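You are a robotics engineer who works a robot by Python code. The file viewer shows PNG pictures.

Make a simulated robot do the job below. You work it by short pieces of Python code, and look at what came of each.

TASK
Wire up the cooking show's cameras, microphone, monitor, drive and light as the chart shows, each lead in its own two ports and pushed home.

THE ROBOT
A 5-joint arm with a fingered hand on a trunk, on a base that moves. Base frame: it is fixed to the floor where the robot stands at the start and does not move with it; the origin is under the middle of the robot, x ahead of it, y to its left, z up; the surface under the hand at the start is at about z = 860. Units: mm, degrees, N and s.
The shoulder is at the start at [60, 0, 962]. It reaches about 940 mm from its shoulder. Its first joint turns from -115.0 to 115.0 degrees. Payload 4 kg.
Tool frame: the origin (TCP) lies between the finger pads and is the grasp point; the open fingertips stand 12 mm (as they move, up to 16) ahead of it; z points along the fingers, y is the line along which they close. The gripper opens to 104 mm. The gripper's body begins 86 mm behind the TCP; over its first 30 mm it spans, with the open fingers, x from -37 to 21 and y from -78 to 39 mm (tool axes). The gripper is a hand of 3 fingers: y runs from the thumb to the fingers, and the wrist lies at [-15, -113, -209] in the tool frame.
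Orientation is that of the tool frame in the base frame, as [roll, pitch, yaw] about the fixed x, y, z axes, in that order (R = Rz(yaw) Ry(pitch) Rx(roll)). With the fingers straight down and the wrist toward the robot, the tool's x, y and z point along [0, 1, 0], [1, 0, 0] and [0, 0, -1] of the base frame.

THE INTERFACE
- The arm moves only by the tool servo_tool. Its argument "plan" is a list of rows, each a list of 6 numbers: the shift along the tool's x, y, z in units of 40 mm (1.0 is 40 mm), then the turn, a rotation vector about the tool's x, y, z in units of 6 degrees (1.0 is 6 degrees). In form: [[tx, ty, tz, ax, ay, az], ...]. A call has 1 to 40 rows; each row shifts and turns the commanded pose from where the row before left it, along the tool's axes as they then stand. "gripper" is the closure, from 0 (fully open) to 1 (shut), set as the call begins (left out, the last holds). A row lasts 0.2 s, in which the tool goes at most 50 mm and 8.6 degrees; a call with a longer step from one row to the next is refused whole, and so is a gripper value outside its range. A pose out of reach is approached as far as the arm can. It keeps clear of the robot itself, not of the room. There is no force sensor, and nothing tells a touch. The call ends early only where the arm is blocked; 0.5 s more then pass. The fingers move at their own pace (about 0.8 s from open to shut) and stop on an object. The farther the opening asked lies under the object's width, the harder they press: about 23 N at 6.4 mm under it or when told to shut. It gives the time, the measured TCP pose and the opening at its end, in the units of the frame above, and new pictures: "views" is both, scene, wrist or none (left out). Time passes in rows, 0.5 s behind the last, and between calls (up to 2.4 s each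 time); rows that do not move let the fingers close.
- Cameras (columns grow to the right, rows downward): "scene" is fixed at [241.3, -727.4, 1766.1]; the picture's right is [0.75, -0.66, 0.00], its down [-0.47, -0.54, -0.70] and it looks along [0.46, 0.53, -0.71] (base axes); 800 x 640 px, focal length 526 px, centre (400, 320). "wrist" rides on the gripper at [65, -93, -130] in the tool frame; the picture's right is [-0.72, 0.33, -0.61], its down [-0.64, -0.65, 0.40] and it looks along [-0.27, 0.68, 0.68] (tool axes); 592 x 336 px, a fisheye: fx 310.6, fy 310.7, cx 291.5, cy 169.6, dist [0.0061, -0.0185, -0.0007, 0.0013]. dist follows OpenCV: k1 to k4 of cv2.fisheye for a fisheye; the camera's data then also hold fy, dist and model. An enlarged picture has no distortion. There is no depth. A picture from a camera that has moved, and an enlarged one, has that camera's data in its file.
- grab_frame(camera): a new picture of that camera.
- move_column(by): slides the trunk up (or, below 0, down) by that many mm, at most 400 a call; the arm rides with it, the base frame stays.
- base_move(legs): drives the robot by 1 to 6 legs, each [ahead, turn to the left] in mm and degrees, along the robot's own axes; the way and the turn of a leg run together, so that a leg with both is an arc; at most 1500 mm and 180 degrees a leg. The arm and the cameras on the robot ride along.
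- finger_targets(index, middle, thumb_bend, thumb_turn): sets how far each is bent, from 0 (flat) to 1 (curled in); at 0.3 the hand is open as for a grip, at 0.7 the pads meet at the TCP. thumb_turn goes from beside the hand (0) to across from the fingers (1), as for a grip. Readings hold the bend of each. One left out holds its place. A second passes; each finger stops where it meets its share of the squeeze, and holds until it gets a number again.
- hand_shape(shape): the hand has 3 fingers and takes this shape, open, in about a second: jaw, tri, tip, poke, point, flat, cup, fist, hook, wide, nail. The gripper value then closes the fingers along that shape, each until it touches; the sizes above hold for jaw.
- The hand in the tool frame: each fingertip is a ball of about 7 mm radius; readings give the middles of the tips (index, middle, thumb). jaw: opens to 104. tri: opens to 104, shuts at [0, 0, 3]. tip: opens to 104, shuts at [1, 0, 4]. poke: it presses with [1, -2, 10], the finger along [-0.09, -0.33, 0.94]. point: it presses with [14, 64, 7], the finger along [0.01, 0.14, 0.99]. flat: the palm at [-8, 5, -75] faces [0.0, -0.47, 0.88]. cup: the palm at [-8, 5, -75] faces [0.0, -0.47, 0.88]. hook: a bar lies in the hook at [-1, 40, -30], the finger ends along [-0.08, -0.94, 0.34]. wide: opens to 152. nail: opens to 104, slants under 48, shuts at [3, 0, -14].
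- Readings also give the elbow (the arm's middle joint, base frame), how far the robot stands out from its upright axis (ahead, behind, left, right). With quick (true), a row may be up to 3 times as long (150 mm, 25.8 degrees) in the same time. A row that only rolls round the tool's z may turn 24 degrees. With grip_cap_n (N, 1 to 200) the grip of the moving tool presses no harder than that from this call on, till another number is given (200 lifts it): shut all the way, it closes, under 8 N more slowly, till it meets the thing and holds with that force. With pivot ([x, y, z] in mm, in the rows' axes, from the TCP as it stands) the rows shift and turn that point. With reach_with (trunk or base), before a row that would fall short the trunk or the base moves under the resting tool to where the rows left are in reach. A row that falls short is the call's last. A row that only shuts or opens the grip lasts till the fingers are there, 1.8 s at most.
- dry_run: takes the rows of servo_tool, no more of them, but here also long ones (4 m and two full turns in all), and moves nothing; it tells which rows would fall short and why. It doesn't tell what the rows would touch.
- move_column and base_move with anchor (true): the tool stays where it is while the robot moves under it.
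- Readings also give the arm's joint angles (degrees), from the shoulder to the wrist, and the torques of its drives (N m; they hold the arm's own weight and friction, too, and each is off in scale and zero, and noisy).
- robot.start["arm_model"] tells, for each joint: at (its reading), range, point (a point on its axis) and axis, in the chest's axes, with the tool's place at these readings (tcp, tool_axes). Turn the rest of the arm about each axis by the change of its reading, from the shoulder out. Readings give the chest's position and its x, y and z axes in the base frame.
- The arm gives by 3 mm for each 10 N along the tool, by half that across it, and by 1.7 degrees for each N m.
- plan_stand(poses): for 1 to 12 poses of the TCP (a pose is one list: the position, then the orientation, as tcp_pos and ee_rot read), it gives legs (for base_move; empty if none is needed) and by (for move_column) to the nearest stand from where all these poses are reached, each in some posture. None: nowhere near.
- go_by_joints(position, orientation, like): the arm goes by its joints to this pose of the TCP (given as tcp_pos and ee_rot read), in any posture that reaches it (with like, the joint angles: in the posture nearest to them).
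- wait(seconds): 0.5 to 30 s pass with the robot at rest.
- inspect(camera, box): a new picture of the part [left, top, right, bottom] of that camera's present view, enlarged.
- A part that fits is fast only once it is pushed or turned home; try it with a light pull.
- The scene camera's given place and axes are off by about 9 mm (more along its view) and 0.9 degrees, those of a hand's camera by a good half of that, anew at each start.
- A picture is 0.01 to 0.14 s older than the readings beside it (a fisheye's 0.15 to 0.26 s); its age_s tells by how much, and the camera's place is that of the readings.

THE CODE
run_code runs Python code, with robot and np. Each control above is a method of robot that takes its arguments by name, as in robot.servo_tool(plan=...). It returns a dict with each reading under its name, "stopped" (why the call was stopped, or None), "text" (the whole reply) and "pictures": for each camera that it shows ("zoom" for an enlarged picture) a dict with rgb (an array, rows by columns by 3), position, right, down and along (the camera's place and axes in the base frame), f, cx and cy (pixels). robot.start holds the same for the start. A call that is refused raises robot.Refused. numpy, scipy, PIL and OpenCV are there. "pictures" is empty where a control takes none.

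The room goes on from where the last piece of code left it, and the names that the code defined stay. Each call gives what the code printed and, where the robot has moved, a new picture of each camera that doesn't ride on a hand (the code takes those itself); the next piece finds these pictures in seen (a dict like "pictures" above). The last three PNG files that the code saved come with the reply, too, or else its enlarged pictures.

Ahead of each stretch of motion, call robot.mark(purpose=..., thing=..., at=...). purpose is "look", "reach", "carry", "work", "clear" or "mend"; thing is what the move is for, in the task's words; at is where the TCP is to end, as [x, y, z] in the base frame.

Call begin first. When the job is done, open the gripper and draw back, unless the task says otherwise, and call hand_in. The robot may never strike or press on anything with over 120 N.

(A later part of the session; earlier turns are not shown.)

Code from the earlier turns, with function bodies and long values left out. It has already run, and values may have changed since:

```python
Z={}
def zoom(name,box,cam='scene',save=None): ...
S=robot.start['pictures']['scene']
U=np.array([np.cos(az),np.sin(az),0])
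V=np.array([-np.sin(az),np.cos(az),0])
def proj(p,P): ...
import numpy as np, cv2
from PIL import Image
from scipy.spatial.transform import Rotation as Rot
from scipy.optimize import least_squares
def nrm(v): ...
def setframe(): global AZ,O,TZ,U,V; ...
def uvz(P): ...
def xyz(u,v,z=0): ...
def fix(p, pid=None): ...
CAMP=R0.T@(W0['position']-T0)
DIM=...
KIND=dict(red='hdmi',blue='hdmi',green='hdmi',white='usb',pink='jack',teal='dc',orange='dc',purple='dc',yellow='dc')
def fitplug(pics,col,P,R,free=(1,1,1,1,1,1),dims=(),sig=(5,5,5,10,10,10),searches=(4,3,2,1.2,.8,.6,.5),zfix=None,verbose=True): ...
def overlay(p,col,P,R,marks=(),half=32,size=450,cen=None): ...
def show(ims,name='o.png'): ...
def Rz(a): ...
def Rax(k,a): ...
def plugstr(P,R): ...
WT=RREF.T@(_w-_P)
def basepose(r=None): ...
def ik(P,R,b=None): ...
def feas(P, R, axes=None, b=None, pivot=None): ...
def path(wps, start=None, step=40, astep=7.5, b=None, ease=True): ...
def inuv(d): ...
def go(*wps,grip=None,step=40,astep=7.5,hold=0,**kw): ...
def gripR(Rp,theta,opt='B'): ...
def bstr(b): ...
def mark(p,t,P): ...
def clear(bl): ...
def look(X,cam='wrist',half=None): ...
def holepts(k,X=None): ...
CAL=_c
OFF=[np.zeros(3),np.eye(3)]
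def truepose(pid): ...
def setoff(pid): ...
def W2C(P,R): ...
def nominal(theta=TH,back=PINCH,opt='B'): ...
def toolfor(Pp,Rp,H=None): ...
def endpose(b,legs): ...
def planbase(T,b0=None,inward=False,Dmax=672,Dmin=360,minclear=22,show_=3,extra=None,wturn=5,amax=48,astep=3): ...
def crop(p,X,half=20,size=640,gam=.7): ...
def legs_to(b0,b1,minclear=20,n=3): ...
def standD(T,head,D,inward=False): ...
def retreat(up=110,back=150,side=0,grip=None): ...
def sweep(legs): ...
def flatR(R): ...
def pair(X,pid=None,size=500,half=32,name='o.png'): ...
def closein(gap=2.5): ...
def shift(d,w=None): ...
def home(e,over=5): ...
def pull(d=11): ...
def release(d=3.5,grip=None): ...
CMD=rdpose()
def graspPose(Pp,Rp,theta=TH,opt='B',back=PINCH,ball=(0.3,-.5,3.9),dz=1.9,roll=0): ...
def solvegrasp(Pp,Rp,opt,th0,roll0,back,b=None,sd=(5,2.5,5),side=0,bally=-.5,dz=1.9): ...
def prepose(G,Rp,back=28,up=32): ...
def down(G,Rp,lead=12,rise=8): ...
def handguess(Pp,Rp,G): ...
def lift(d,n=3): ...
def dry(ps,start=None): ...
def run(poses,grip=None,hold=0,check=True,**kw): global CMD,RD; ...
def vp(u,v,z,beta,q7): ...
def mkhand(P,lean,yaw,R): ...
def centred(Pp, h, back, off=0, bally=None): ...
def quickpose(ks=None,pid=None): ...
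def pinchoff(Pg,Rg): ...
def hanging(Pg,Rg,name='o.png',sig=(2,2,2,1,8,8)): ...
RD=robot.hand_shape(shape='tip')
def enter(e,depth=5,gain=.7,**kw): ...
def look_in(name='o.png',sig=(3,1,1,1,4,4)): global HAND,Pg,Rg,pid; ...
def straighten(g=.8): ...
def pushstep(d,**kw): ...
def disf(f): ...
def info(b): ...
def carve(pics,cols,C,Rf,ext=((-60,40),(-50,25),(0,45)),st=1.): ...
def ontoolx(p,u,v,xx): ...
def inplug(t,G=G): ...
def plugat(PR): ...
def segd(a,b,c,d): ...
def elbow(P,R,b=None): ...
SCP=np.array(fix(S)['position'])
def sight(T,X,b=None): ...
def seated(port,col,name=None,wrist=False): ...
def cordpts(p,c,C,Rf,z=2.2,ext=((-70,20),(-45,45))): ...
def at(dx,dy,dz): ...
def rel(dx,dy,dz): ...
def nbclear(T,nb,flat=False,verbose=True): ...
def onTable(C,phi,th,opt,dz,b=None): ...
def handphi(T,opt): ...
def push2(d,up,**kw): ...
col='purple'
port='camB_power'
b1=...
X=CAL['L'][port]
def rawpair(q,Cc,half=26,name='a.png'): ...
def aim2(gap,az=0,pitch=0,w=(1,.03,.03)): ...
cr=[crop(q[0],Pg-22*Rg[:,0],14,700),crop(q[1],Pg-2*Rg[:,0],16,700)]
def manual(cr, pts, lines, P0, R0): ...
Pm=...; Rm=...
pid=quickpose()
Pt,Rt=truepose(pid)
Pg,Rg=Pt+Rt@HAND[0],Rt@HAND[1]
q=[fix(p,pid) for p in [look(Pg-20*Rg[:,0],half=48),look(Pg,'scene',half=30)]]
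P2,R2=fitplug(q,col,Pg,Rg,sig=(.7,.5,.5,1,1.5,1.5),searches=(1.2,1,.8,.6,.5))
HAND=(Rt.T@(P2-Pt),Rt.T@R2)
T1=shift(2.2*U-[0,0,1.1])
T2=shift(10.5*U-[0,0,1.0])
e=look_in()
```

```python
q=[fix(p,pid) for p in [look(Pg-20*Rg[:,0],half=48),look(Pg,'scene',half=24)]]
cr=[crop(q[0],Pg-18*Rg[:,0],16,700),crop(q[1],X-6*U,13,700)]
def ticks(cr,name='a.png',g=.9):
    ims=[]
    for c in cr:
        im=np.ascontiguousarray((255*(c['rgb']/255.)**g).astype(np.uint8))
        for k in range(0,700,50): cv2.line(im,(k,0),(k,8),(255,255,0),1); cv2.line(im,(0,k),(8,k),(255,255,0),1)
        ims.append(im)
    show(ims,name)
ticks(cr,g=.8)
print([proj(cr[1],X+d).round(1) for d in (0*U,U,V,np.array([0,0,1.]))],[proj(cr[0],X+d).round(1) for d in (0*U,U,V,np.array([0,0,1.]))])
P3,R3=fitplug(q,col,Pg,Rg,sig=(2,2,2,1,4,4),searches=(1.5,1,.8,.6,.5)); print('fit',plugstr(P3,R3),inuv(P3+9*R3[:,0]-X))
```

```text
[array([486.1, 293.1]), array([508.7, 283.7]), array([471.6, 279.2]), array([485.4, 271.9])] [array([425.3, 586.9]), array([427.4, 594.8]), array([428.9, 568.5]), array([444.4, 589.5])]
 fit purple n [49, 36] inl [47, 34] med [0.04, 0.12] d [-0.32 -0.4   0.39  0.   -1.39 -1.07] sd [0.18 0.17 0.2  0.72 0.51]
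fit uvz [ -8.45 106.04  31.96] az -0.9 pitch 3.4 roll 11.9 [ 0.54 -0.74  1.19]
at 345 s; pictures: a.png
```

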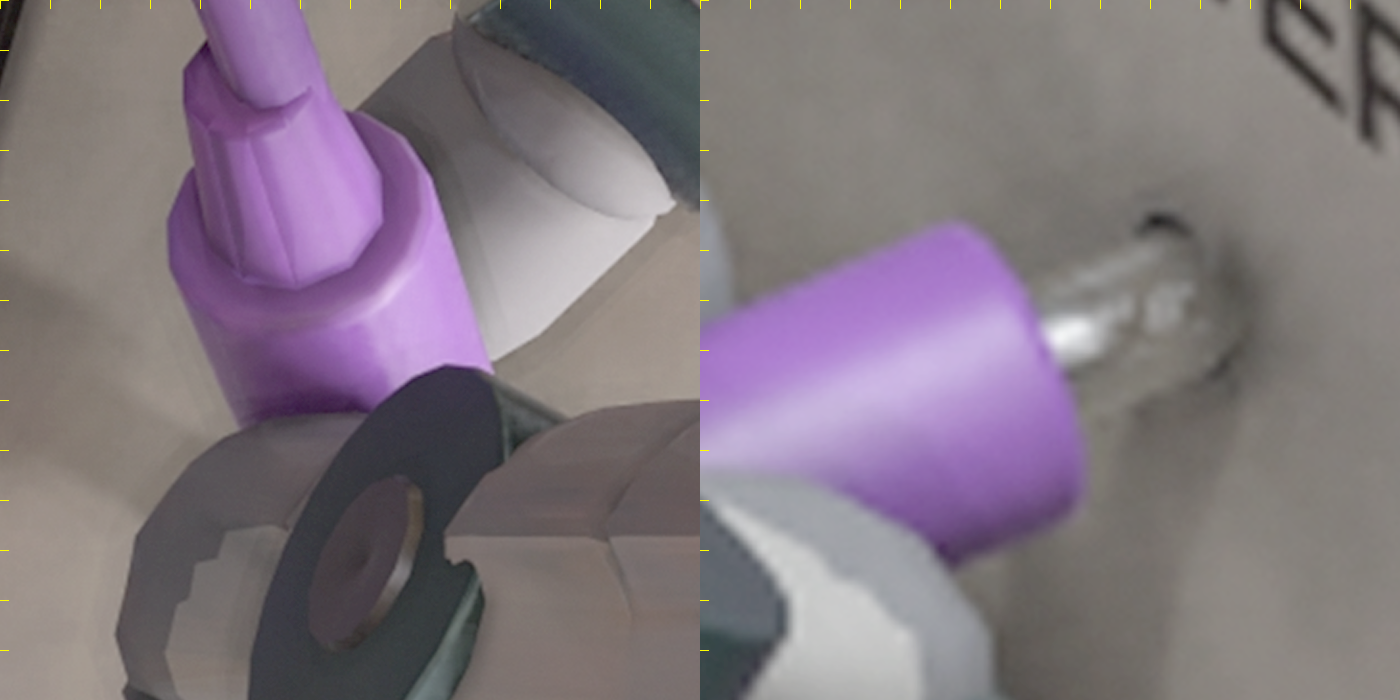

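```python
Pt,Rt=truepose(pid); HAND=(Rt.T@(P3-Pt),Rt.T@R3)
run([shift(-3.5*U),shift(-6.5*U+.4*V-[0,0,.5]),shift(-7*U+.8*V-[0,0,1.1])],hold=1,check=False)
def freefit(half=24,name='a.png',sig=(1.5,1,1,1,3,3)):
    global pid,Pg,Rg,HAND,q
    pid=quickpose(); Pt,Rt=truepose(pid); Pg,Rg=Pt+Rt@HAND[0],Rt@HAND[1]; X=CAL['L'][port]; tl=DIM[KIND[col]]['tl']
    q=[fix(p,pid) for p in [look(Pg-15*Rg[:,0],half=48),look(Pg,'scene',half=26)]]
    Pg,Rg=fitplug(q,col,Pg,Rg,sig=sig,searches=(2,1.5,1,.8,.6,.5)); e=inuv(Pg+tl*Rg[:,0]-X); print('fit',plugstr(Pg,Rg),'TIP',e,RD['joint torques']); pinchoff(Pg,Rg); HAND=(Rt.T@(Pg-Pt),Rt.T@Rg)
    show([overlay(q[0],col,Pg,Rg,marks=[holepts(port)],size=560,half=20),overlay(q[1],col,Pg,Rg,marks=[holepts(port)],size=560,half=16,cen=X-8*U)],name); return e
e=freefit()
```

```text
t 346.4 tcp uvz [-32.58 110.09  35.33] err [-1.15  2.21 -1.1 ] [ 0.06 -0.09  0.42] late [ 0.42  0.07 -1.11] w 4.6 
 pose 115 2 ports, dp [ 0.76 -0.42  1.11  0.01 -0.01 -0.05] max res 0.1
 fit purple n [50, 38] inl [49, 36] med [0.02, 0.08] d [0.72 0.13 0.35 0.   1.15 1.19] sd [0.15 0.15 0.18 0.62 0.44]
fit uvz [-12.33 106.98  32.26] az 0.7 pitch 2.7 roll 12.4 TIP [-3.33  0.44  1.39] [-0.22, -18.13, 1.28, -5.08, 0.07, -0.64, -0.1]
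 tips (back, y, above axis) [[15.0, 8.0, 0.5], [20.3, -14.5, 3.0]]
at 346 s; pictures: scene, a.png
```

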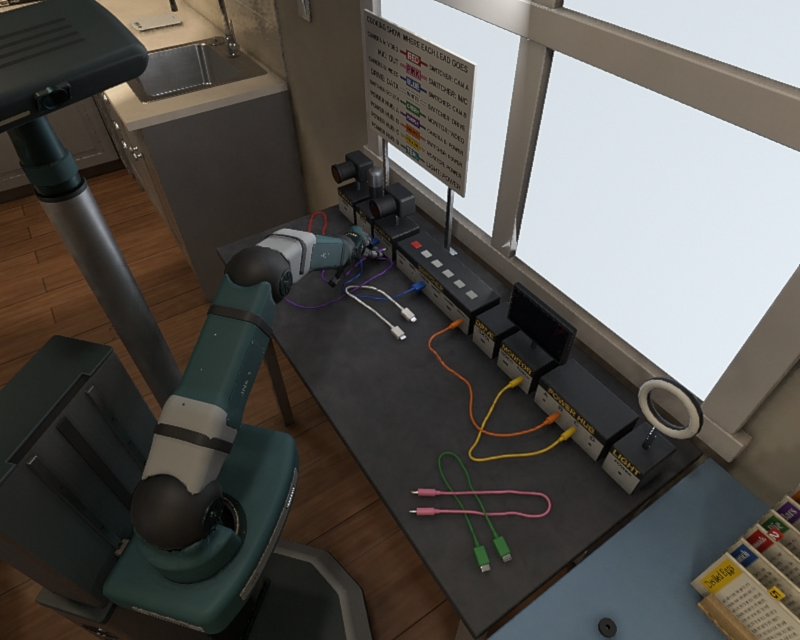

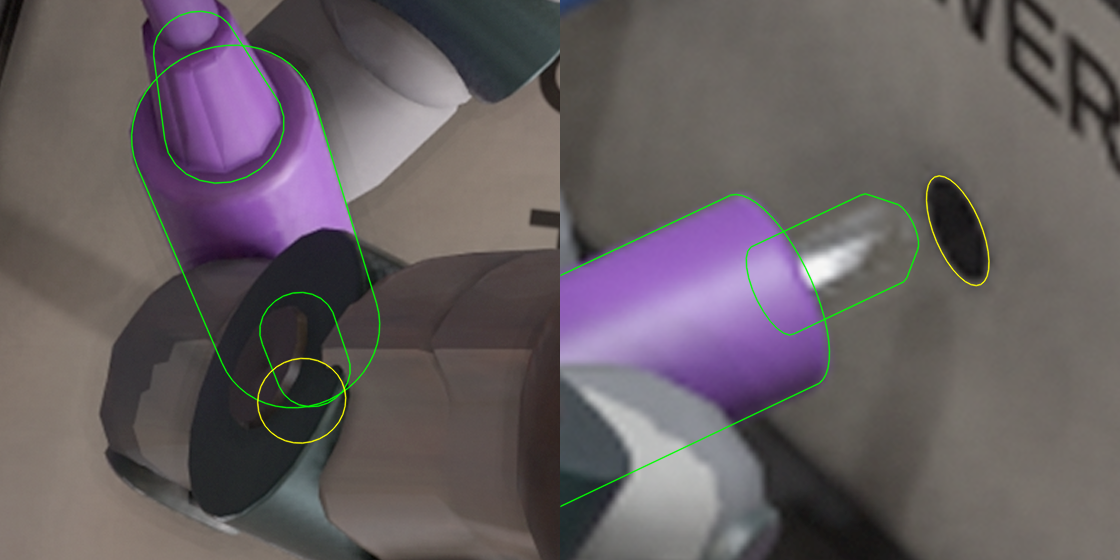

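```python
run([shift(1.2*U-.2*V-[0,0,1.2]),shift(2.4*U-.3*V-[0,0,1.5])],hold=1,check=False); e=freefit()
if np.hypot(e[1],e[2])<.7:
    T2=shift(7*U-e[1]*V*.7-[0,0,e[2]*.7]); run(path([T2],step=1.8,ease=False),check=False,hold=1); e=freefit(name='b.png')
```

```text
t 347.3 tcp uvz [-29.5  110.46  31.84] err [-0.47  2.86 -3.08] [ 0.2  -0.13  0.34] late [ 0.48  1.   -2.5 ] w 5.1 
 pose 116 2 ports, dp [ 0.1   0.01  1.34 -0.03 -0.01  0.02] max res 0.3
 fit purple n [47, 38] inl [47, 38] med [0.05, 0.03] d [ 0.59 -0.62  0.38  0.   -2.9  -3.65] sd [0.16 0.15 0.19 0.76 0.52]
fit uvz [ -9.44 105.88  29.81] az -3.5 pitch 4.8 roll 12.5 TIP [-0.48 -1.32 -0.73] [-0.18, -18.22, 1.17, -5.23, 0.06, -0.7, -0.11]
 tips (back, y, above axis) [[17.4, 9.5, 1.1], [20.0, -13.0, 2.8]]
at 347 s; pictures: scene, a.png
```

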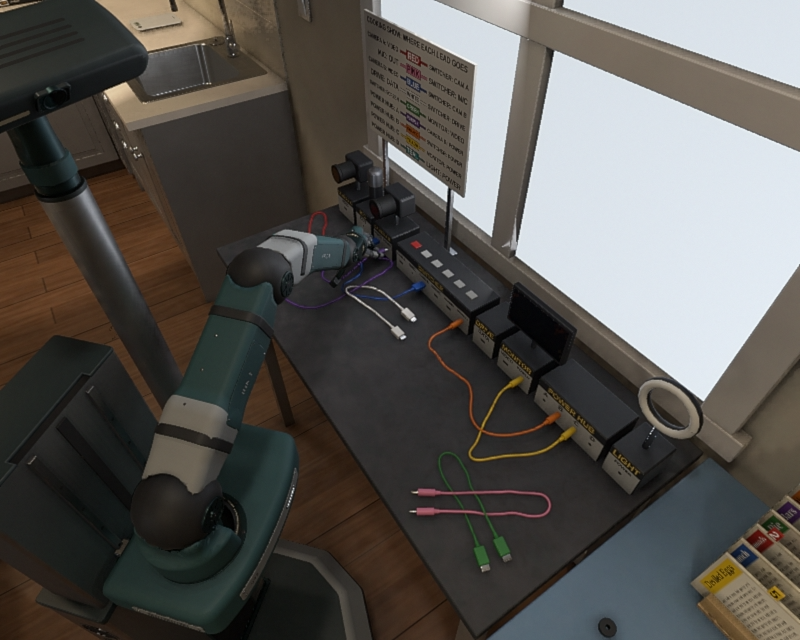

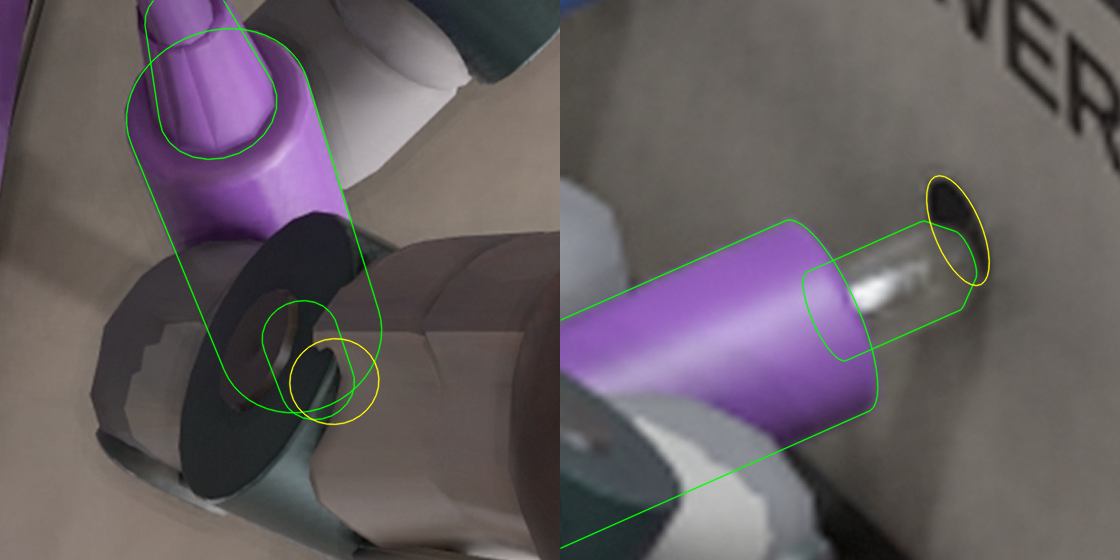

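```python
run([shift(-.3*U+1.0*V+[0,0,.45])],hold=2,check=False); e=freefit()
if np.hypot(e[1],e[2])<.8:
    T2=shift(7*U-e[1]*V*.6-[0,0,e[2]*.6]); run(path([T2],step=1.8,ease=False),check=False,hold=1); e=freefit(name='b.png')
```

```text
t 348.0 tcp uvz [-29.38 110.78  33.88] err [-0.06  2.18 -1.5 ] [ 0.08 -0.16  0.29] late [-0.88  0.39 -1.36] w 5.1 
 pose 117 2 ports, dp [ 0.71 -0.82  0.18 -0.04  0.   -0.03] max res 0.2
 fit purple n [48, 38] inl [48, 38] med [0.04, 0.05] d [-0.45  0.29 -0.18  0.    1.57  2.27] sd [0.13 0.15 0.17 0.63 0.45]
fit uvz [ -8.96 106.46  30.29] az -1.0 pitch 3.8 roll 12.4 TIP [ 0.02 -0.35 -0.41] [-0.29, -18.31, 1.41, -4.89, 0.07, -0.69, -0.07]
 tips (back, y, above axis) [[16.5, 8.6, 1.2], [20.1, -13.9, 2.9]]
t 349.5 tcp uvz [-24.96 110.27  33.18] err [-2.63  1.41 -2.4 ] [0.16 0.23 0.2 ] late [ 0.43  0.42 -0.16] w 5.0 
 pose 118 2 ports, dp [ 0.46 -0.34  1.62 -0.   -0.01 -0.  ] max res 0.3
 fit purple n [50, 35] inl [50, 35] med [0.04, 0.03] d [-1.11 -0.07 -0.28  0.    0.38  2.2 ] sd [0.16 0.16 0.19 0.67 0.46]
fit uvz [ -5.99 106.92  30.59] az 1.2 pitch 3.5 roll 11.7 TIP [ 3.    0.45 -0.16] [4.11, -18.95, 1.16, -5.75, 0.04, -0.85, -0.2]
 tips (back, y, above axis) [[15.0, 8.3, 1.5], [19.3, -13.8, 2.1]]
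at 349 s; pictures: scene, a.png, b.png
```

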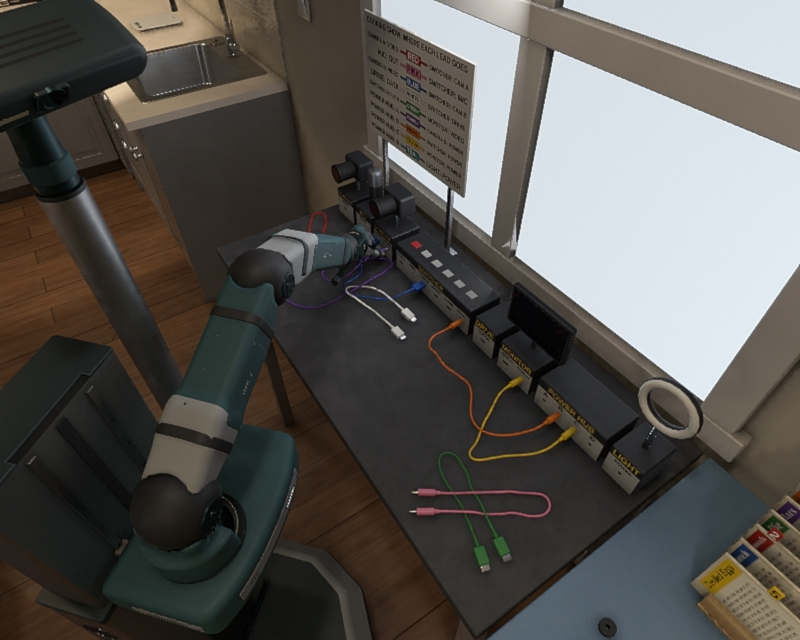

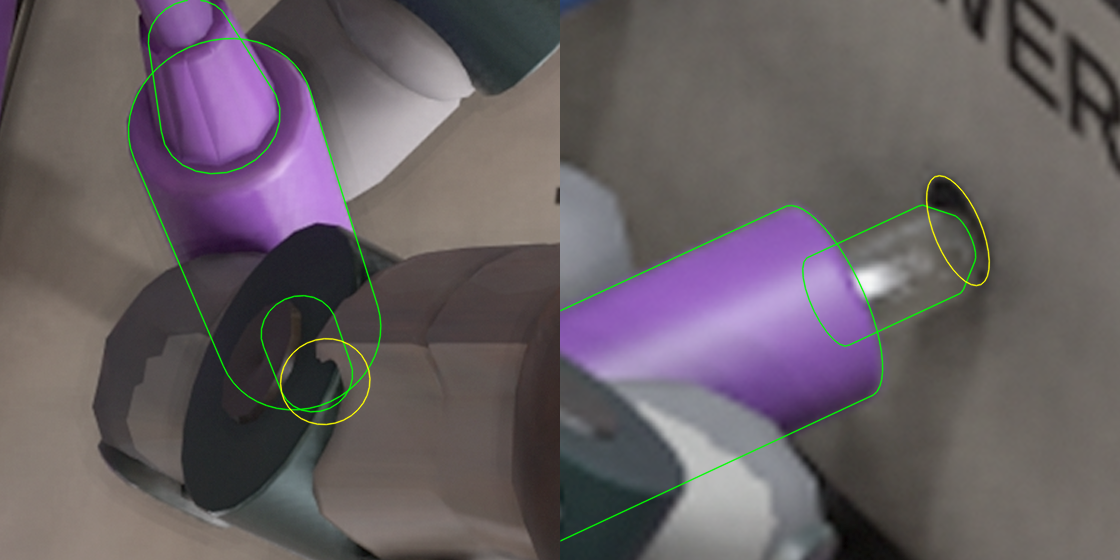

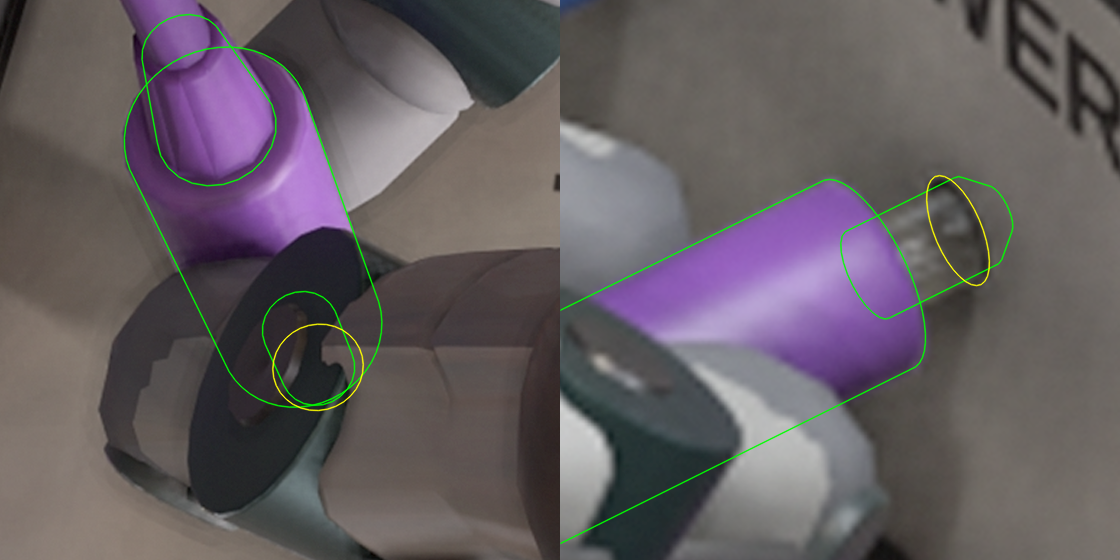

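```python
push2(5,.4,hold=1,grip=1,grip_cap_n=13); e=freefit()
```

```text
t 350.5 tcp uvz [-21.98 112.1   36.61] err [-4.65  2.79 -0.62] [0.35 0.07 0.26] late [-0.78  1.21 -1.73] w 4.0 
 pose 119 2 ports, dp [ 0.04 -0.63 -0.2  -0.05  0.01  0.04] max res 0.2
 fit purple n [50, 32] inl [48, 32] med [0.03, 0.06] d [-0.99 -0.27 -0.35  0.    2.58 -2.83] sd [0.17 0.16 0.2  0.67 0.48]
fit uvz [ -4.3 107.6  31. ] az -1.0 pitch 0.5 roll 11.4 TIP [ 4.71  0.8  -0.21] [8.15, -19.73, 1.23, -6.87, 0.04, -1.38, -0.34]
 tips (back, y, above axis) [[15.1, 8.3, 1.5], [18.4, -12.6, 3.4]]
at 350 s; pictures: scene, a.png
```

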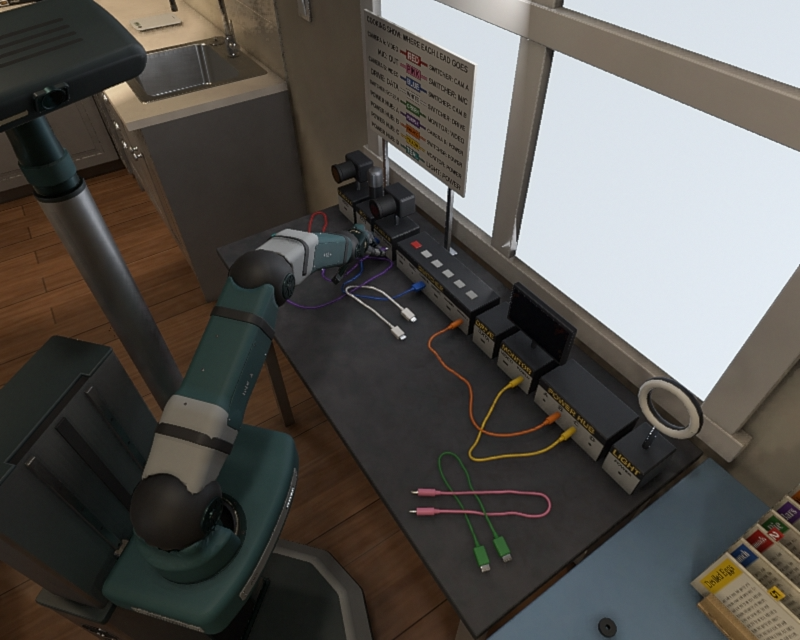

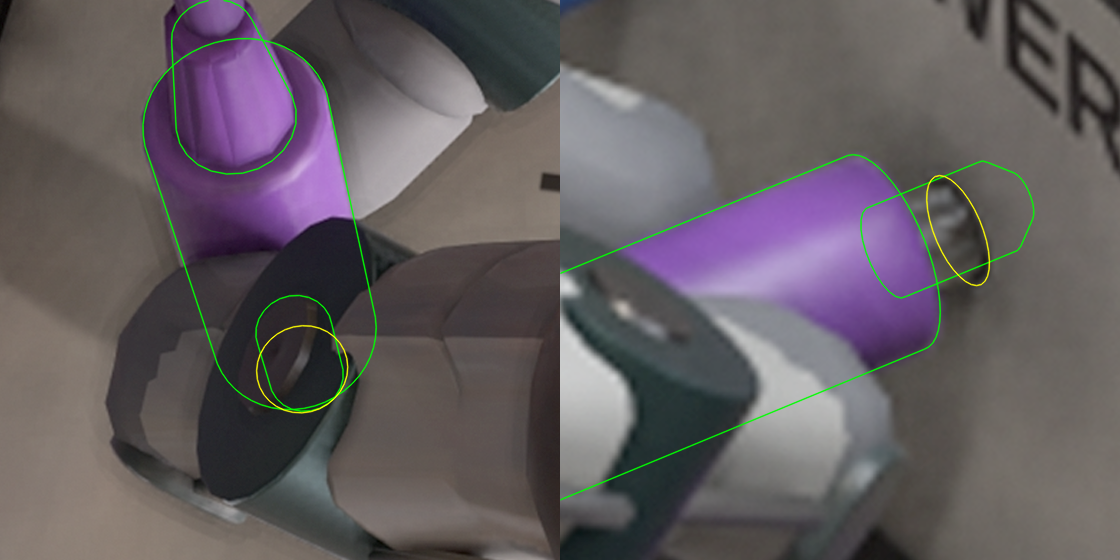

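```python
run([shift(-5*U)],hold=0,check=False); run([CMD],grip=.8,hold=1)
pid=quickpose(); setoff(pid); Pg,Rg=hanging(Pg-.8*U,Rg,name='b.png',sig=(2,1,1,1,4,4))
Tc=centred(Pg,Rg[:,0],19,off=-1.0,bally=-1.0); go(Tc,step=4,hold=2)
pid=quickpose(); Pg,Rg=hanging(Pg,Rg,name='a.png',sig=(2,1,1,1,4,4)); setoff(pid)
```

```text
t 351.0 tcp uvz [-23.56 111.48  34.27] err [-1.23  2.24 -3.  ] [ 0.02 -0.06  0.33] late [-0.74  1.25 -1.76] w 3.6 
t 352.4 tcp uvz [-23.36 112.08  34.24] err [-1.04  2.84 -3.03] [ 0.03 -0.12  0.39] late [-0.03  1.12 -2.69] w 24.2 
 pose 120 2 ports, dp [ 1.19 -0.76  1.75 -0.04 -0.01 -0.05] max res 0.4
off [ 0.25  2.27 -1.28] [-0.02 -0.13  0.34]
 fit purple n [64, 49] inl [64, 17] med [0.04, 0.41] d [ 1.13 -0.33 -0.02  0.   -0.98 -0.44] sd [0.28 0.13 0.1  0.36 0.46]
uvz [ -3.97 107.1   31.15] az -1.6 pitch 1.4 roll 11.4 tip [5.03 0.2  0.08]
 tips (back, y, above axis) [[13.3, 19.0, 1.5], [18.0, -17.3, 2.3]]
t 353.5 tcp uvz [-25.86 109.92  34.56] err [-0.25  3.42  0.52] [-0.23 -0.21  0.21] late [-1.28  2.07  1.53] w 24.2 
 pose 121 2 ports, dp [ 0.17 -1.5  -0.64 -0.04  0.01  0.07] max res 0.4
 fit purple n [66, 71] inl [66, 43] med [0.03, 0.23] d [ 0.2   0.18  0.05  0.   -0.06 -0.26] sd [0.3  0.13 0.1  0.35 0.49]
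uvz [ -3.77 107.2   31.24] az -1.9 pitch 1.4 roll 11.5 tip [5.23 0.25 0.17]
 tips (back, y, above axis) [[17.0, 15.0, -0.1], [21.5, -21.3, 0.7]]
off [ 0.14  1.96 -0.12] [-0.3  -0.16  0.28]
at 354 s; pictures: scene, b.png, a.png
```

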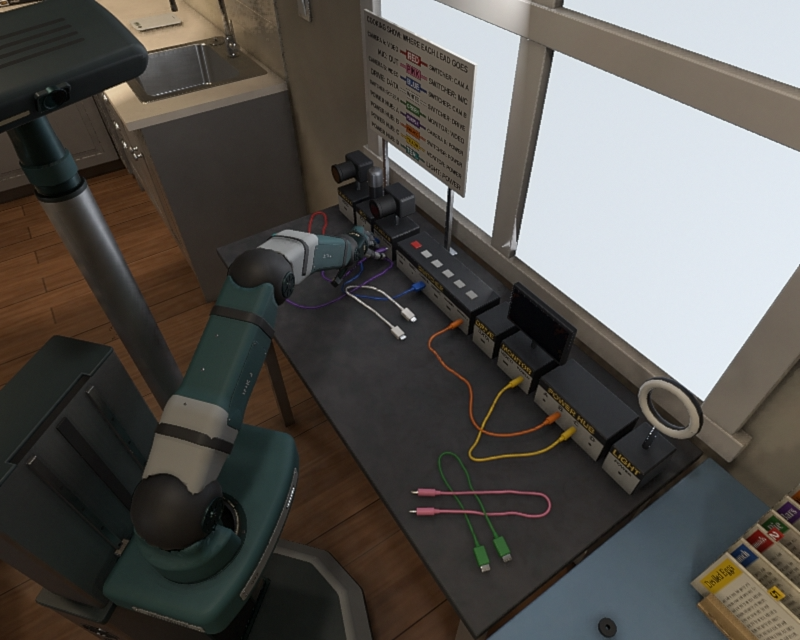

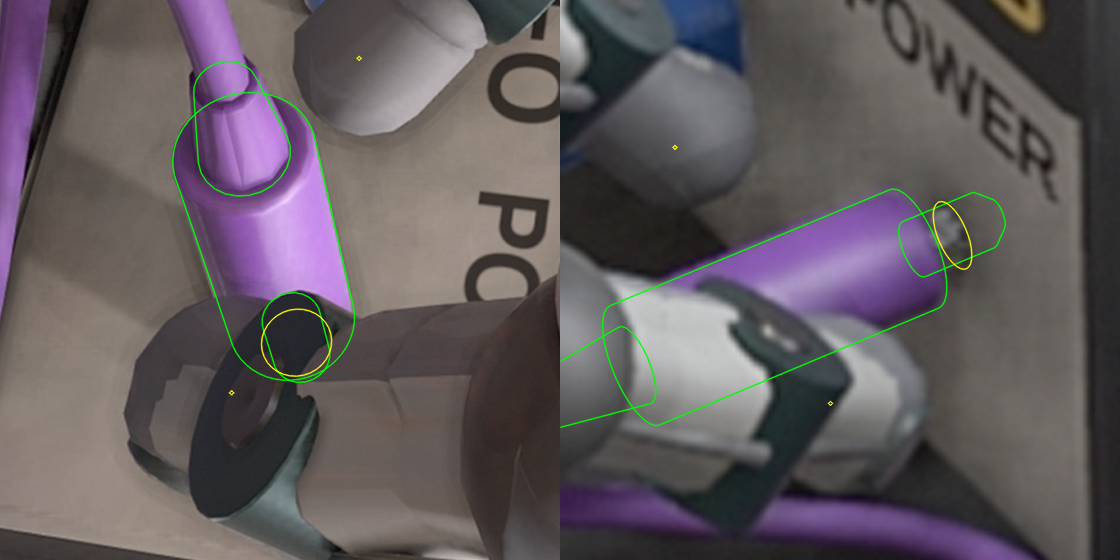

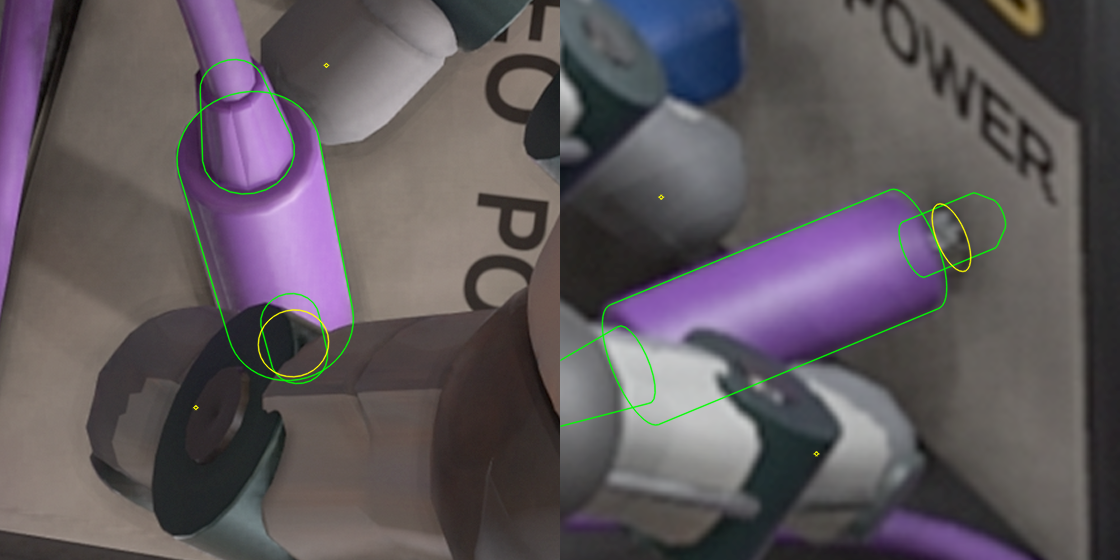

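```python
run([shift(np.array([0,0,-.9]))],grip=1,hold=3,grip_cap_n=17)
Pt,Rt=truepose(pid); Pt=Pt-[0,0,1]; HAND=(Rt.T@(Pg-Pt),Rt.T@Rg)
mark('work','purple lead, push plug home in camB_power',X-20*U)
s=straighten(); T1=shift(s+1*U); T2=shift(s+12*U-1.8*V+[0,0,.5]); run([T1]+path([T2],start=T1,step=2.6,ease=False),check=False,hold=1); e=freefit()
```

```text
t 355.4 tcp uvz [-25.75 109.55  30.97] err [-0.14  3.04 -2.17] [-0.21 -0.13  0.31] late [-1.23  0.17 -1.87] w 8.2 
t 356.9 tcp uvz [-19.84 107.7   33.11] err [-6.23  3.72 -1.03] [-0.    0.25  0.32] late [-1.04 -0.71 -2.13] w 8.9 
 pose 122 2 ports, dp [ 0.46 -0.23  0.92  0.03 -0.01 -0.03] max res 0.1
 fit purple n [0, 6] inl [0, 4] med [None, 0.18] d [-1.91  0.17 -0.3   0.    0.58 -0.95] sd [0.48 0.62 0.79 2.94 2.73]
fit uvz [  0.34 106.72  35.32] az -2.8 pitch 0.4 roll 10.3 TIP [ 9.34 -0.36  4.08] [12.47, -20.39, 1.34, -7.3, 0.07, -1.57, -0.41]
 tips (back, y, above axis) [[16.9, 6.5, -5.7], [20.5, -14.6, -3.1]]
at 357 s; pictures: scene, a.png
```

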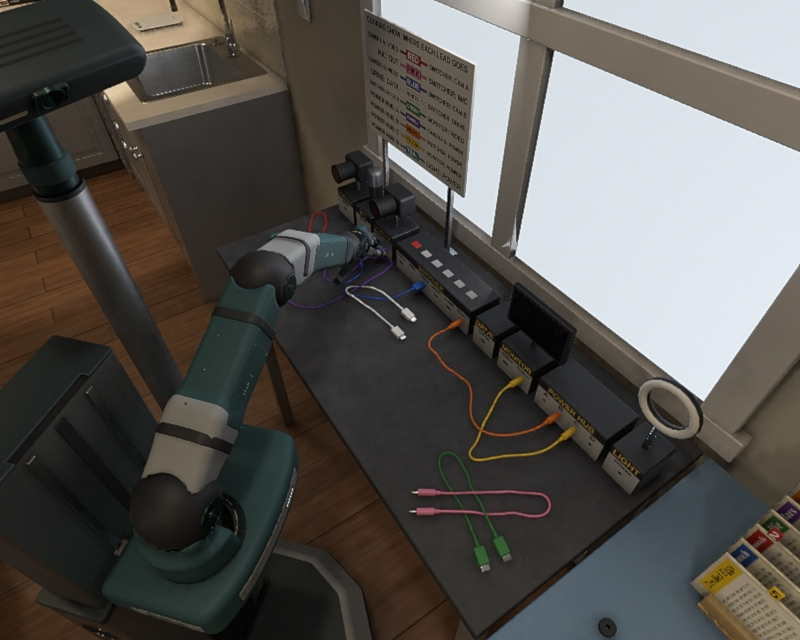

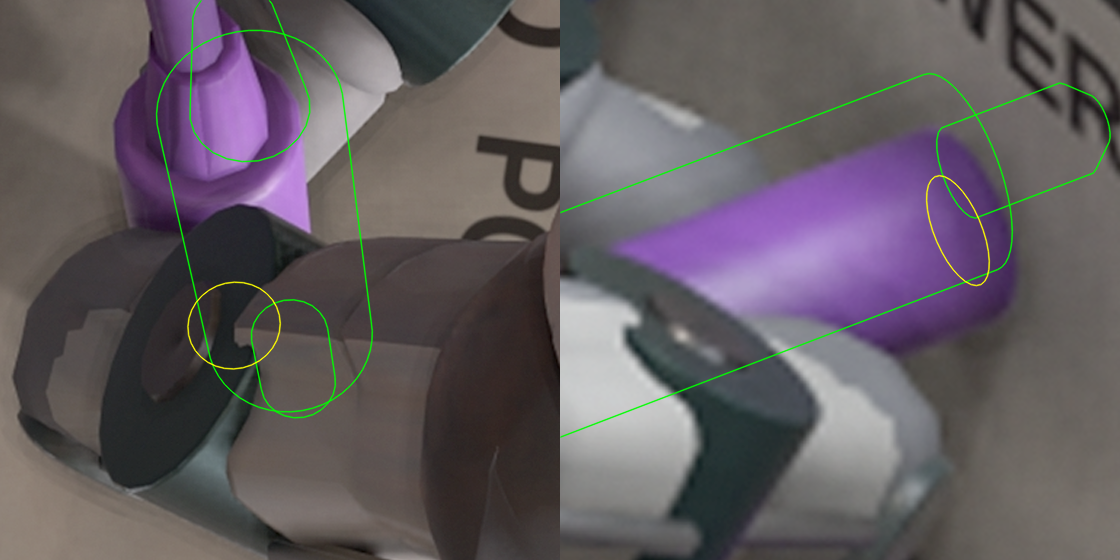

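```python
def seatfit(name='a.png'):
    global pid,Pg,Rg,HAND
    pid=quickpose(); X=CAL['L'][port]; Pt,Rt=truepose(pid); Pg,Rg=hanging(X-.3*U,Rz(AZ),name=name,sig=(3,1,1,1,4,4)); HAND=(Rt.T@(Pg-Pt),Rt.T@Rg); print(' torques',RD['joint torques']); return inuv(Pg-X)
e=seatfit()
if e[0]>-.5:
    mark('work','purple lead, light pull on plug in camB_power',X-22*U)
    go(shift(-10.5*U+2.2*V-[0,0,.8]),step=3.5,hold=1); e=seatfit('b.png')
```

```text
pose 123 2 ports, dp [ 0.46 -0.24  0.92  0.03 -0.01 -0.03] max res 0.1
 fit purple n [43, 46] inl [43, 33] med [0.03, 0.24] d [ 0.55 -0.06  0.88  0.    2.69  1.64] sd [0.3  0.15 0.09 0.33 0.53]
uvz [  0.22 107.01  31.47] az 1.6 pitch -2.7 roll 0.0 tip [ 9.22  0.62 -0.25]
 tips (back, y, above axis) [[16.0, 6.7, -2.9], [21.2, -14.4, -0.4]]
 torques [12.47, -20.39, 1.34, -7.3, 0.07, -1.57, -0.41]
t 358.3 tcp uvz [-23.63 107.09  32.21] err [ 0.48  0.96 -1.13] [-0.1   0.23  0.02] late [-1.51 -1.83 -2.22] w 8.8 
 pose 124 2 ports, dp [ 1.04 -0.6   1.19 -0.03 -0.   -0.06] max res 0.3
 fit purple n [44, 49] inl [44, 21] med [0.05, 0.31] d [ 0.42 -0.3   0.92  0.    2.59  2.66] sd [0.3  0.15 0.09 0.33 0.51]
uvz [  0.08 107.05  31.53] az 2.7 pitch -2.6 roll 0.1 tip [ 9.07  0.82 -0.17]
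 tips (back, y, above axis) [[18.0, 5.3, -3.0], [23.1, -16.2, -0.0]]
 torques [-4.33, -18.19, 1.3, -4.2, 0.06, -0.18, 0.05]
at 358 s; pictures: scene, a.png, b.png
```

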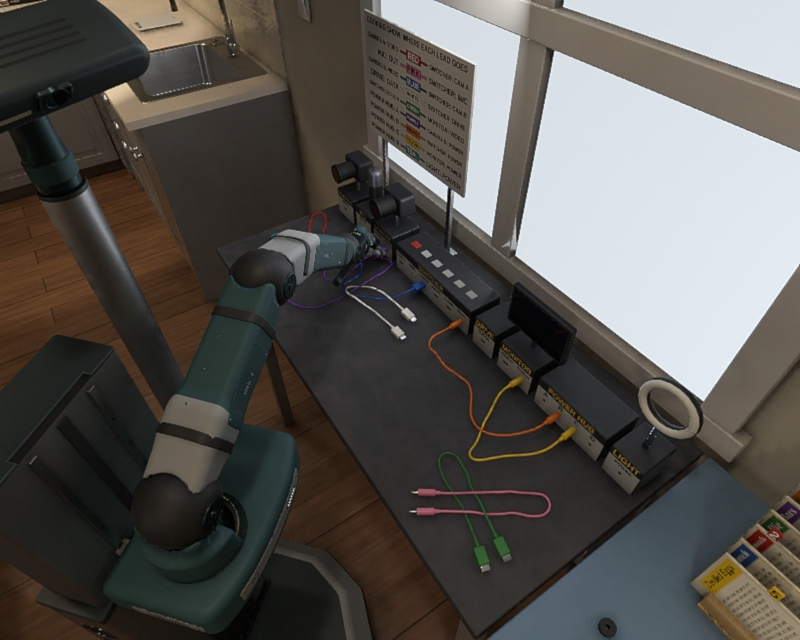

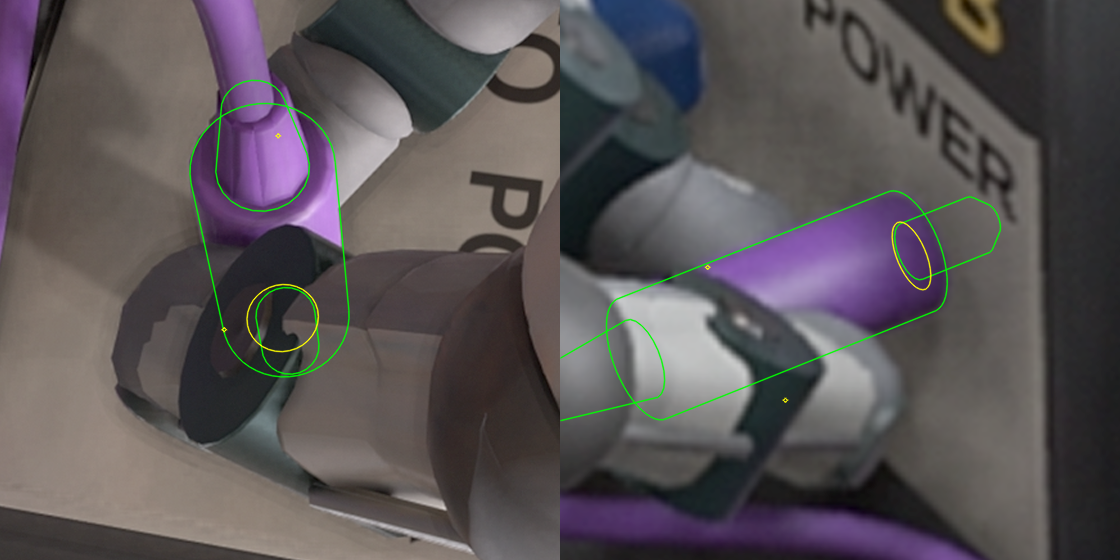

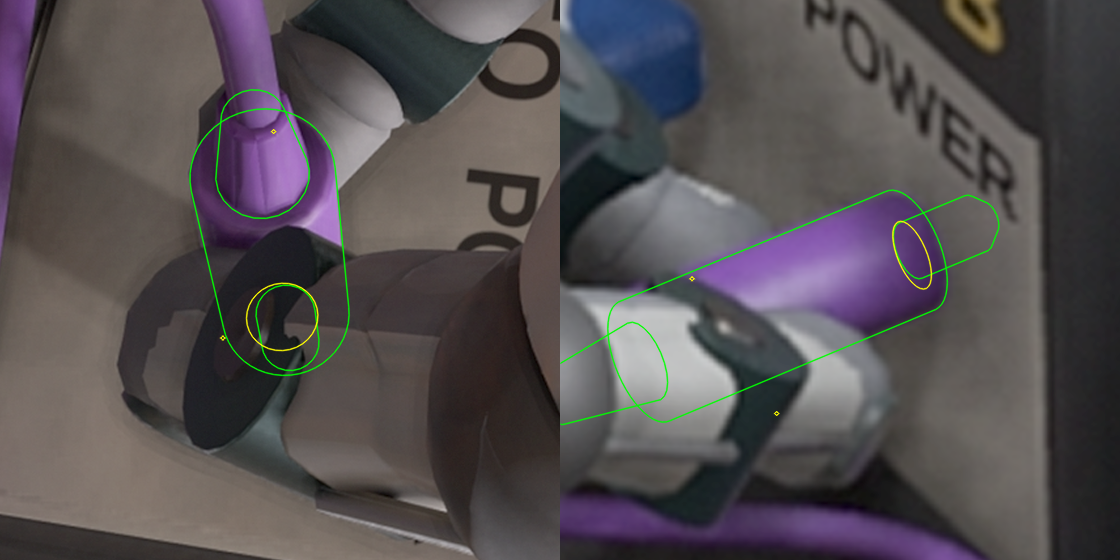

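```python
release(2.5,.79); retreat(up=100,back=150,side=-330)
zoom('k',[255,205,435,349]); Image.fromarray(Z['k']['rgb']).resize((1200,960),Image.LANCZOS).save('k.png')
```

```text
t 359.2 tcp uvz [-23.08 108.15  34.67] err [-1.47  2.01  1.33] [-0.09  0.19  0.16] late [-1.52  0.96  0.93] w 21.5 
t 362.3 tcp uvz [-171.52 -221.81  130.49] err [ 0.08  2.05 -2.85] [0.14 0.1  0.22] late [-0.38  1.05 -1.24] w 21.5
at 362 s; pictures: scene, k.png
```

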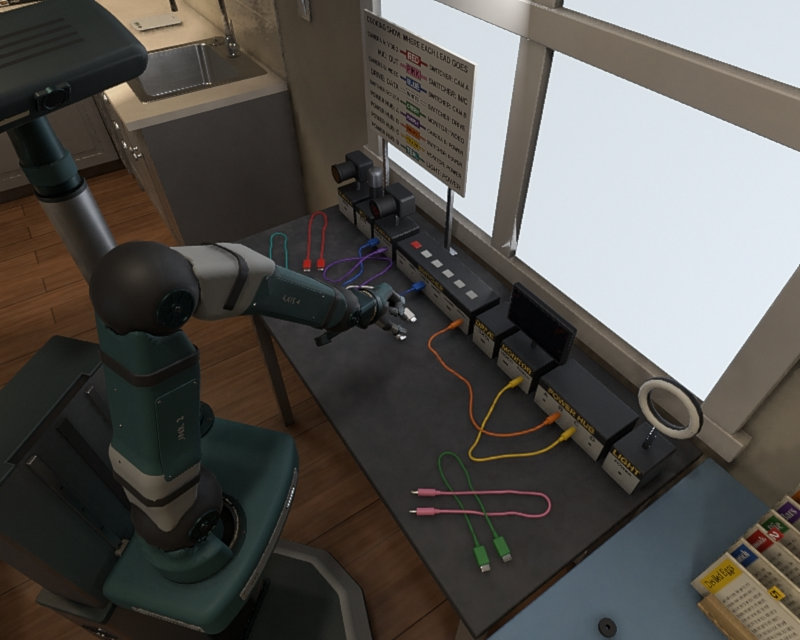

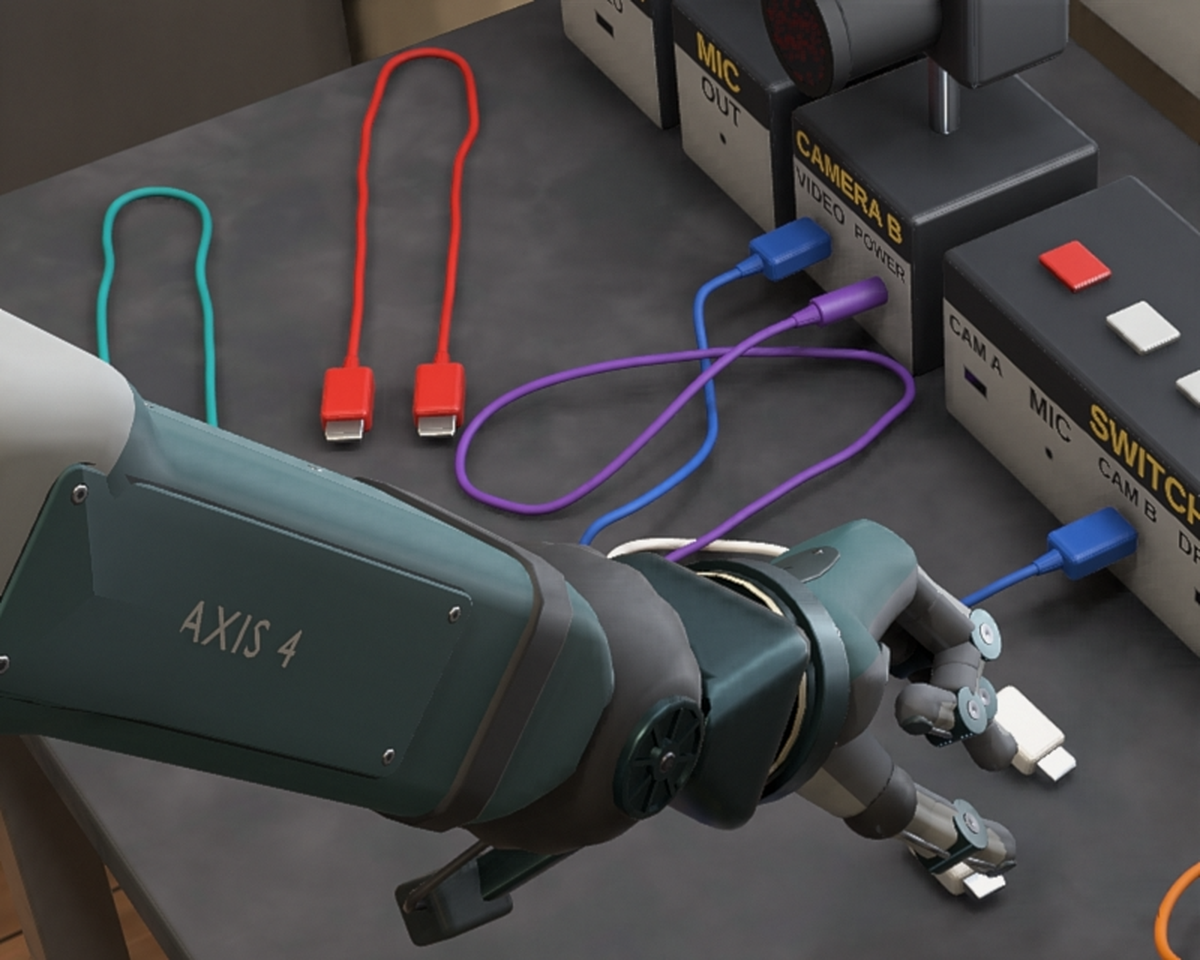

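```python
pS=fix(S)
def bp(u,v,h): P=xyz(u,v,0); return np.array([P[0],P[1],AZ+h,1075.5])
def loc2w(b,l): return np.array([b[0],b[1],0])+Rz(b[2])@np.array(l,float)
def trilocal(obs):
    s=least_squares(lambda l:np.concatenate([proj(pS,loc2w(bp(*b),l))-np.array(px) for b,px in obs]),[0,200,1450.]); return s.x.round(),s.fun.round(1)
print(trilocal([((-648,-393,-85.4),(175,131)),((-689,-368,-84.9),(118,133)),((-685,-362,-60),(92,101)),((-696,-353,-48),(52,96))]))
print('right end',trilocal([((-648,-393,-85.4),(303,108)),((-689,-368,-84.9),(252,112)),((-685,-362,-60),(194,72)),((-696,-353,-48),(143,62))]))
print('top right',trilocal([((-648,-393,-85.4),(270,27)),((-689,-368,-84.9),(218,27))]))
print('mast foot',trilocal([((-648,-393,-85.4),(282,440)),((-689,-368,-84.9),(254,443)),((-675,-55,-86.1),(203,325))]))
```

```text
(array([  23.,  143., 1570.]), array([ 2.8,  0.3, -2. , -0.9, -1.2,  1.8,  0.5, -1. ]))
right end (array([  40.,  249., 1562.]), array([ 3.3,  2.6, -2.2, -1.1, -0.5, -0.5, -1. , -0.7]))
top right (array([ -71.,  281., 1596.]), array([ 0. , -0.2,  0. ,  0.2]))
mast foot (array([-49., 168., 986.]), array([ 1.3,  0.7,  0. , -1.7, -1.6,  1.2]))
at 362 s; pictures: none, as the robot has not moved
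```

```python
def headclear(b,X):
    t=np.linspace(0,1,200)[:,None]; pts=SCP+(X-SCP)*t; l=(pts-[b[0],b[1],b[3]-1075.5])@Rz(b[2]); lo=np.array([-80,-5,1550]); hi=np.array([48,285,1602])
    d=np.linalg.norm(np.maximum(0,np.maximum(lo-l,l-hi)),axis=1).min(); m=segd(X,SCP,loc2w(b,(-49,168,986)),loc2w(b,(0,145,1560)))-35; return round(min(d,m))
col='white'; port='sw_drive'; OFF[0]*=0; OFF[1]=np.eye(3); DIM['dc']['W']=DIM['dc']['H']=12.0
HAND=nominal(47,18,'A'); T=toolfor(CAL['L'][port]-5*U,Rz(AZ)); b0=basepose()
L=planbase(T,show_=5,Dmin=500,extra=lambda b:ik(*T,b)['q'][0]>-97)
PV=np.array([-1.5,-.5,3.9])
def onT(C,th,opt,z,phi0,b=None,roll=0):
    R=Rax(Rz(AZ+phi0)[:,0],roll)@gripR(Rz(AZ+phi0),th,opt); return feas(*W2C(np.array([C[0],C[1],TZ+z])-R@PV,R),axes=[[0,0,1]],pivot=PV,b=b)
b1=endpose(b0,L[0]); print(headclear(b1,CAL['L'][port]),sight(T,CAL['L'][port]-5*U,b1))
Cw=xyz(-78,-96,0)
for th,ph in ((-40,-88),(-30,-80),(-15,-65),(0,-45),(20,-20),(35,-8),(50,0)):
    G=onT(Cw,th,'A',9,ph,b1); k=ik(*G,b1); print(th,round(handphi(G,'A'),1),k['ok'],k['q'].round(),k['beta'],uvz(G[0]+G[1]@CAMP).round(),uvz(G[0]+G[1]@WT).round())
```

```text
Traceback (most recent call last):
  File "code208", line 10, in <module>
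    b1=endpose(b0,L[0]); print(headclear(b1,CAL['L'][port]),sight(T,CAL['L'][port]-5*U,b1))
                  ~^^^
IndexError: list index out of range
at 362 s; pictures: none, as the robot has not moved
```

```python
for head in (-50,-35):
    for D in (560,590,620,650):
        b1=standD(T,head,D); k=ik(*T,b1); print(head,D,bstr(b1),'clr %.0f'%clear([b1]),k['ok'],k['q'].round(),headclear(b1,CAL['L'][port]),sight(T,CAL['L'][port]-5*U,b1))
```

```text
-50 560 u -597 v -580 head -50.0 z 1075 clr 0 True [-96.  49.  86. -11. -61.] 111 -4
-50 590 u -617 v -601 head -50.0 z 1075 clr 0 True [-96.  53.  77.  -7. -61.] 108 -4
-50 620 u -638 v -623 head -50.0 z 1075 clr 5 True [-96.  58.  67.  -2. -61.] 105 -4
-50 650 u -659 v -644 head -50.0 z 1075 clr 16 True [-96.  64.  55.   4. -61.] 102 -4
-35 560 u -607 v -591 head -35.0 z 1075 clr 0 True [-81.  49.  86. -11. -61.] 127 -4
-35 590 u -628 v -613 head -35.0 z 1075 clr 4 True [-81.  53.  77.  -7. -61.] 131 -4
-35 620 u -649 v -634 head -35.0 z 1075 clr 18 True [-81.  58.  67.  -2. -61.] 136 -4
-35 650 u -670 v -656 head -35.0 z 1075 clr 33 True [-81.  64.  55.   4. -61.] 141 -4
at 362 s; pictures: none, as the robot has not moved
```

```python
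HAND=nominal(49,18,'A'); T=toolfor(CAL['L'][port]-5*U,Rz(AZ))
b1=standD(T,-40,640); print(bstr(b1),clear([b1])); L=legs_to(b0,b1,n=3)
Cw=xyz(-78,-96,0)
for th,ph in ((-40,-88),(-30,-80),(-15,-65),(0,-45),(20,-20),(35,-8),(50,0)):
    G=onT(Cw,th,'A',9,ph,b1); k=ik(*G,b1); print(th,round(handphi(G,'A'),1),k['ok'],k['q'].round(),k['beta'],k['D'],uvz(G[0]+G[1]@CAMP).round(),uvz(G[0]+G[1]@WT).round())
sweep(L[0])
```

```text
u -672 v -637 head -40.0 z 1075 36.28176704050012
  [[0.0, -61.9], [294.3, 50.0], [0.0, 20.1]] clear 23
  [[0.0, -64.4], [296.3, 55.0], [0.0, 17.6]] clear 23
  [[0.0, -66.9], [298.5, 60.0], [0.0, 15.1]] clear 26
-40 -86.6 True [-84.  60.  68.  -0.  54.] 52.3 617 [-169. -138.  154.] [-182. -250.  163.]
-30 -79.6 True [-84.  62.  60.  12.  44.] 46.2 638 [-168. -123.  158.] [-168. -233.  187.]
-15 -64.4 True [-85.  67.  46.  28.  24.] 39.5 668 [-174. -111.  156.] [-150. -207.  211.]
0 -44.4 True [-86.  72.  35.  37.  -0.] 37.0 685 [-190. -117.  143.] [-147. -186.  222.]
20 -18.4 True [-87.  67.  45.  27. -31.] 41.4 670 [-209. -151.  113.] [-171. -184.  214.]
35 -4.7 True [-88.  62.  59.  10. -49.] 49.1 641 [-216. -178.   81.] [-198. -200.  191.]
50 4.1 True [-89.  60.  70.  -9. -63.] 59.1 611 [-216. -199.   45.] [-224. -220.  156.]
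 sweep [[-172.0, -224.0, 133.0], [-180.0, -512.0, 133.0], [-335.0, -756.0, 133.0], [-218.0, -710.0, 133.0], [-132.0, -619.0, 133.0], [-143.0, -525.0, 133.0], [-171.0, -435.0, 133.0]]
at 362 s; pictures: none, as the robot has not moved
```

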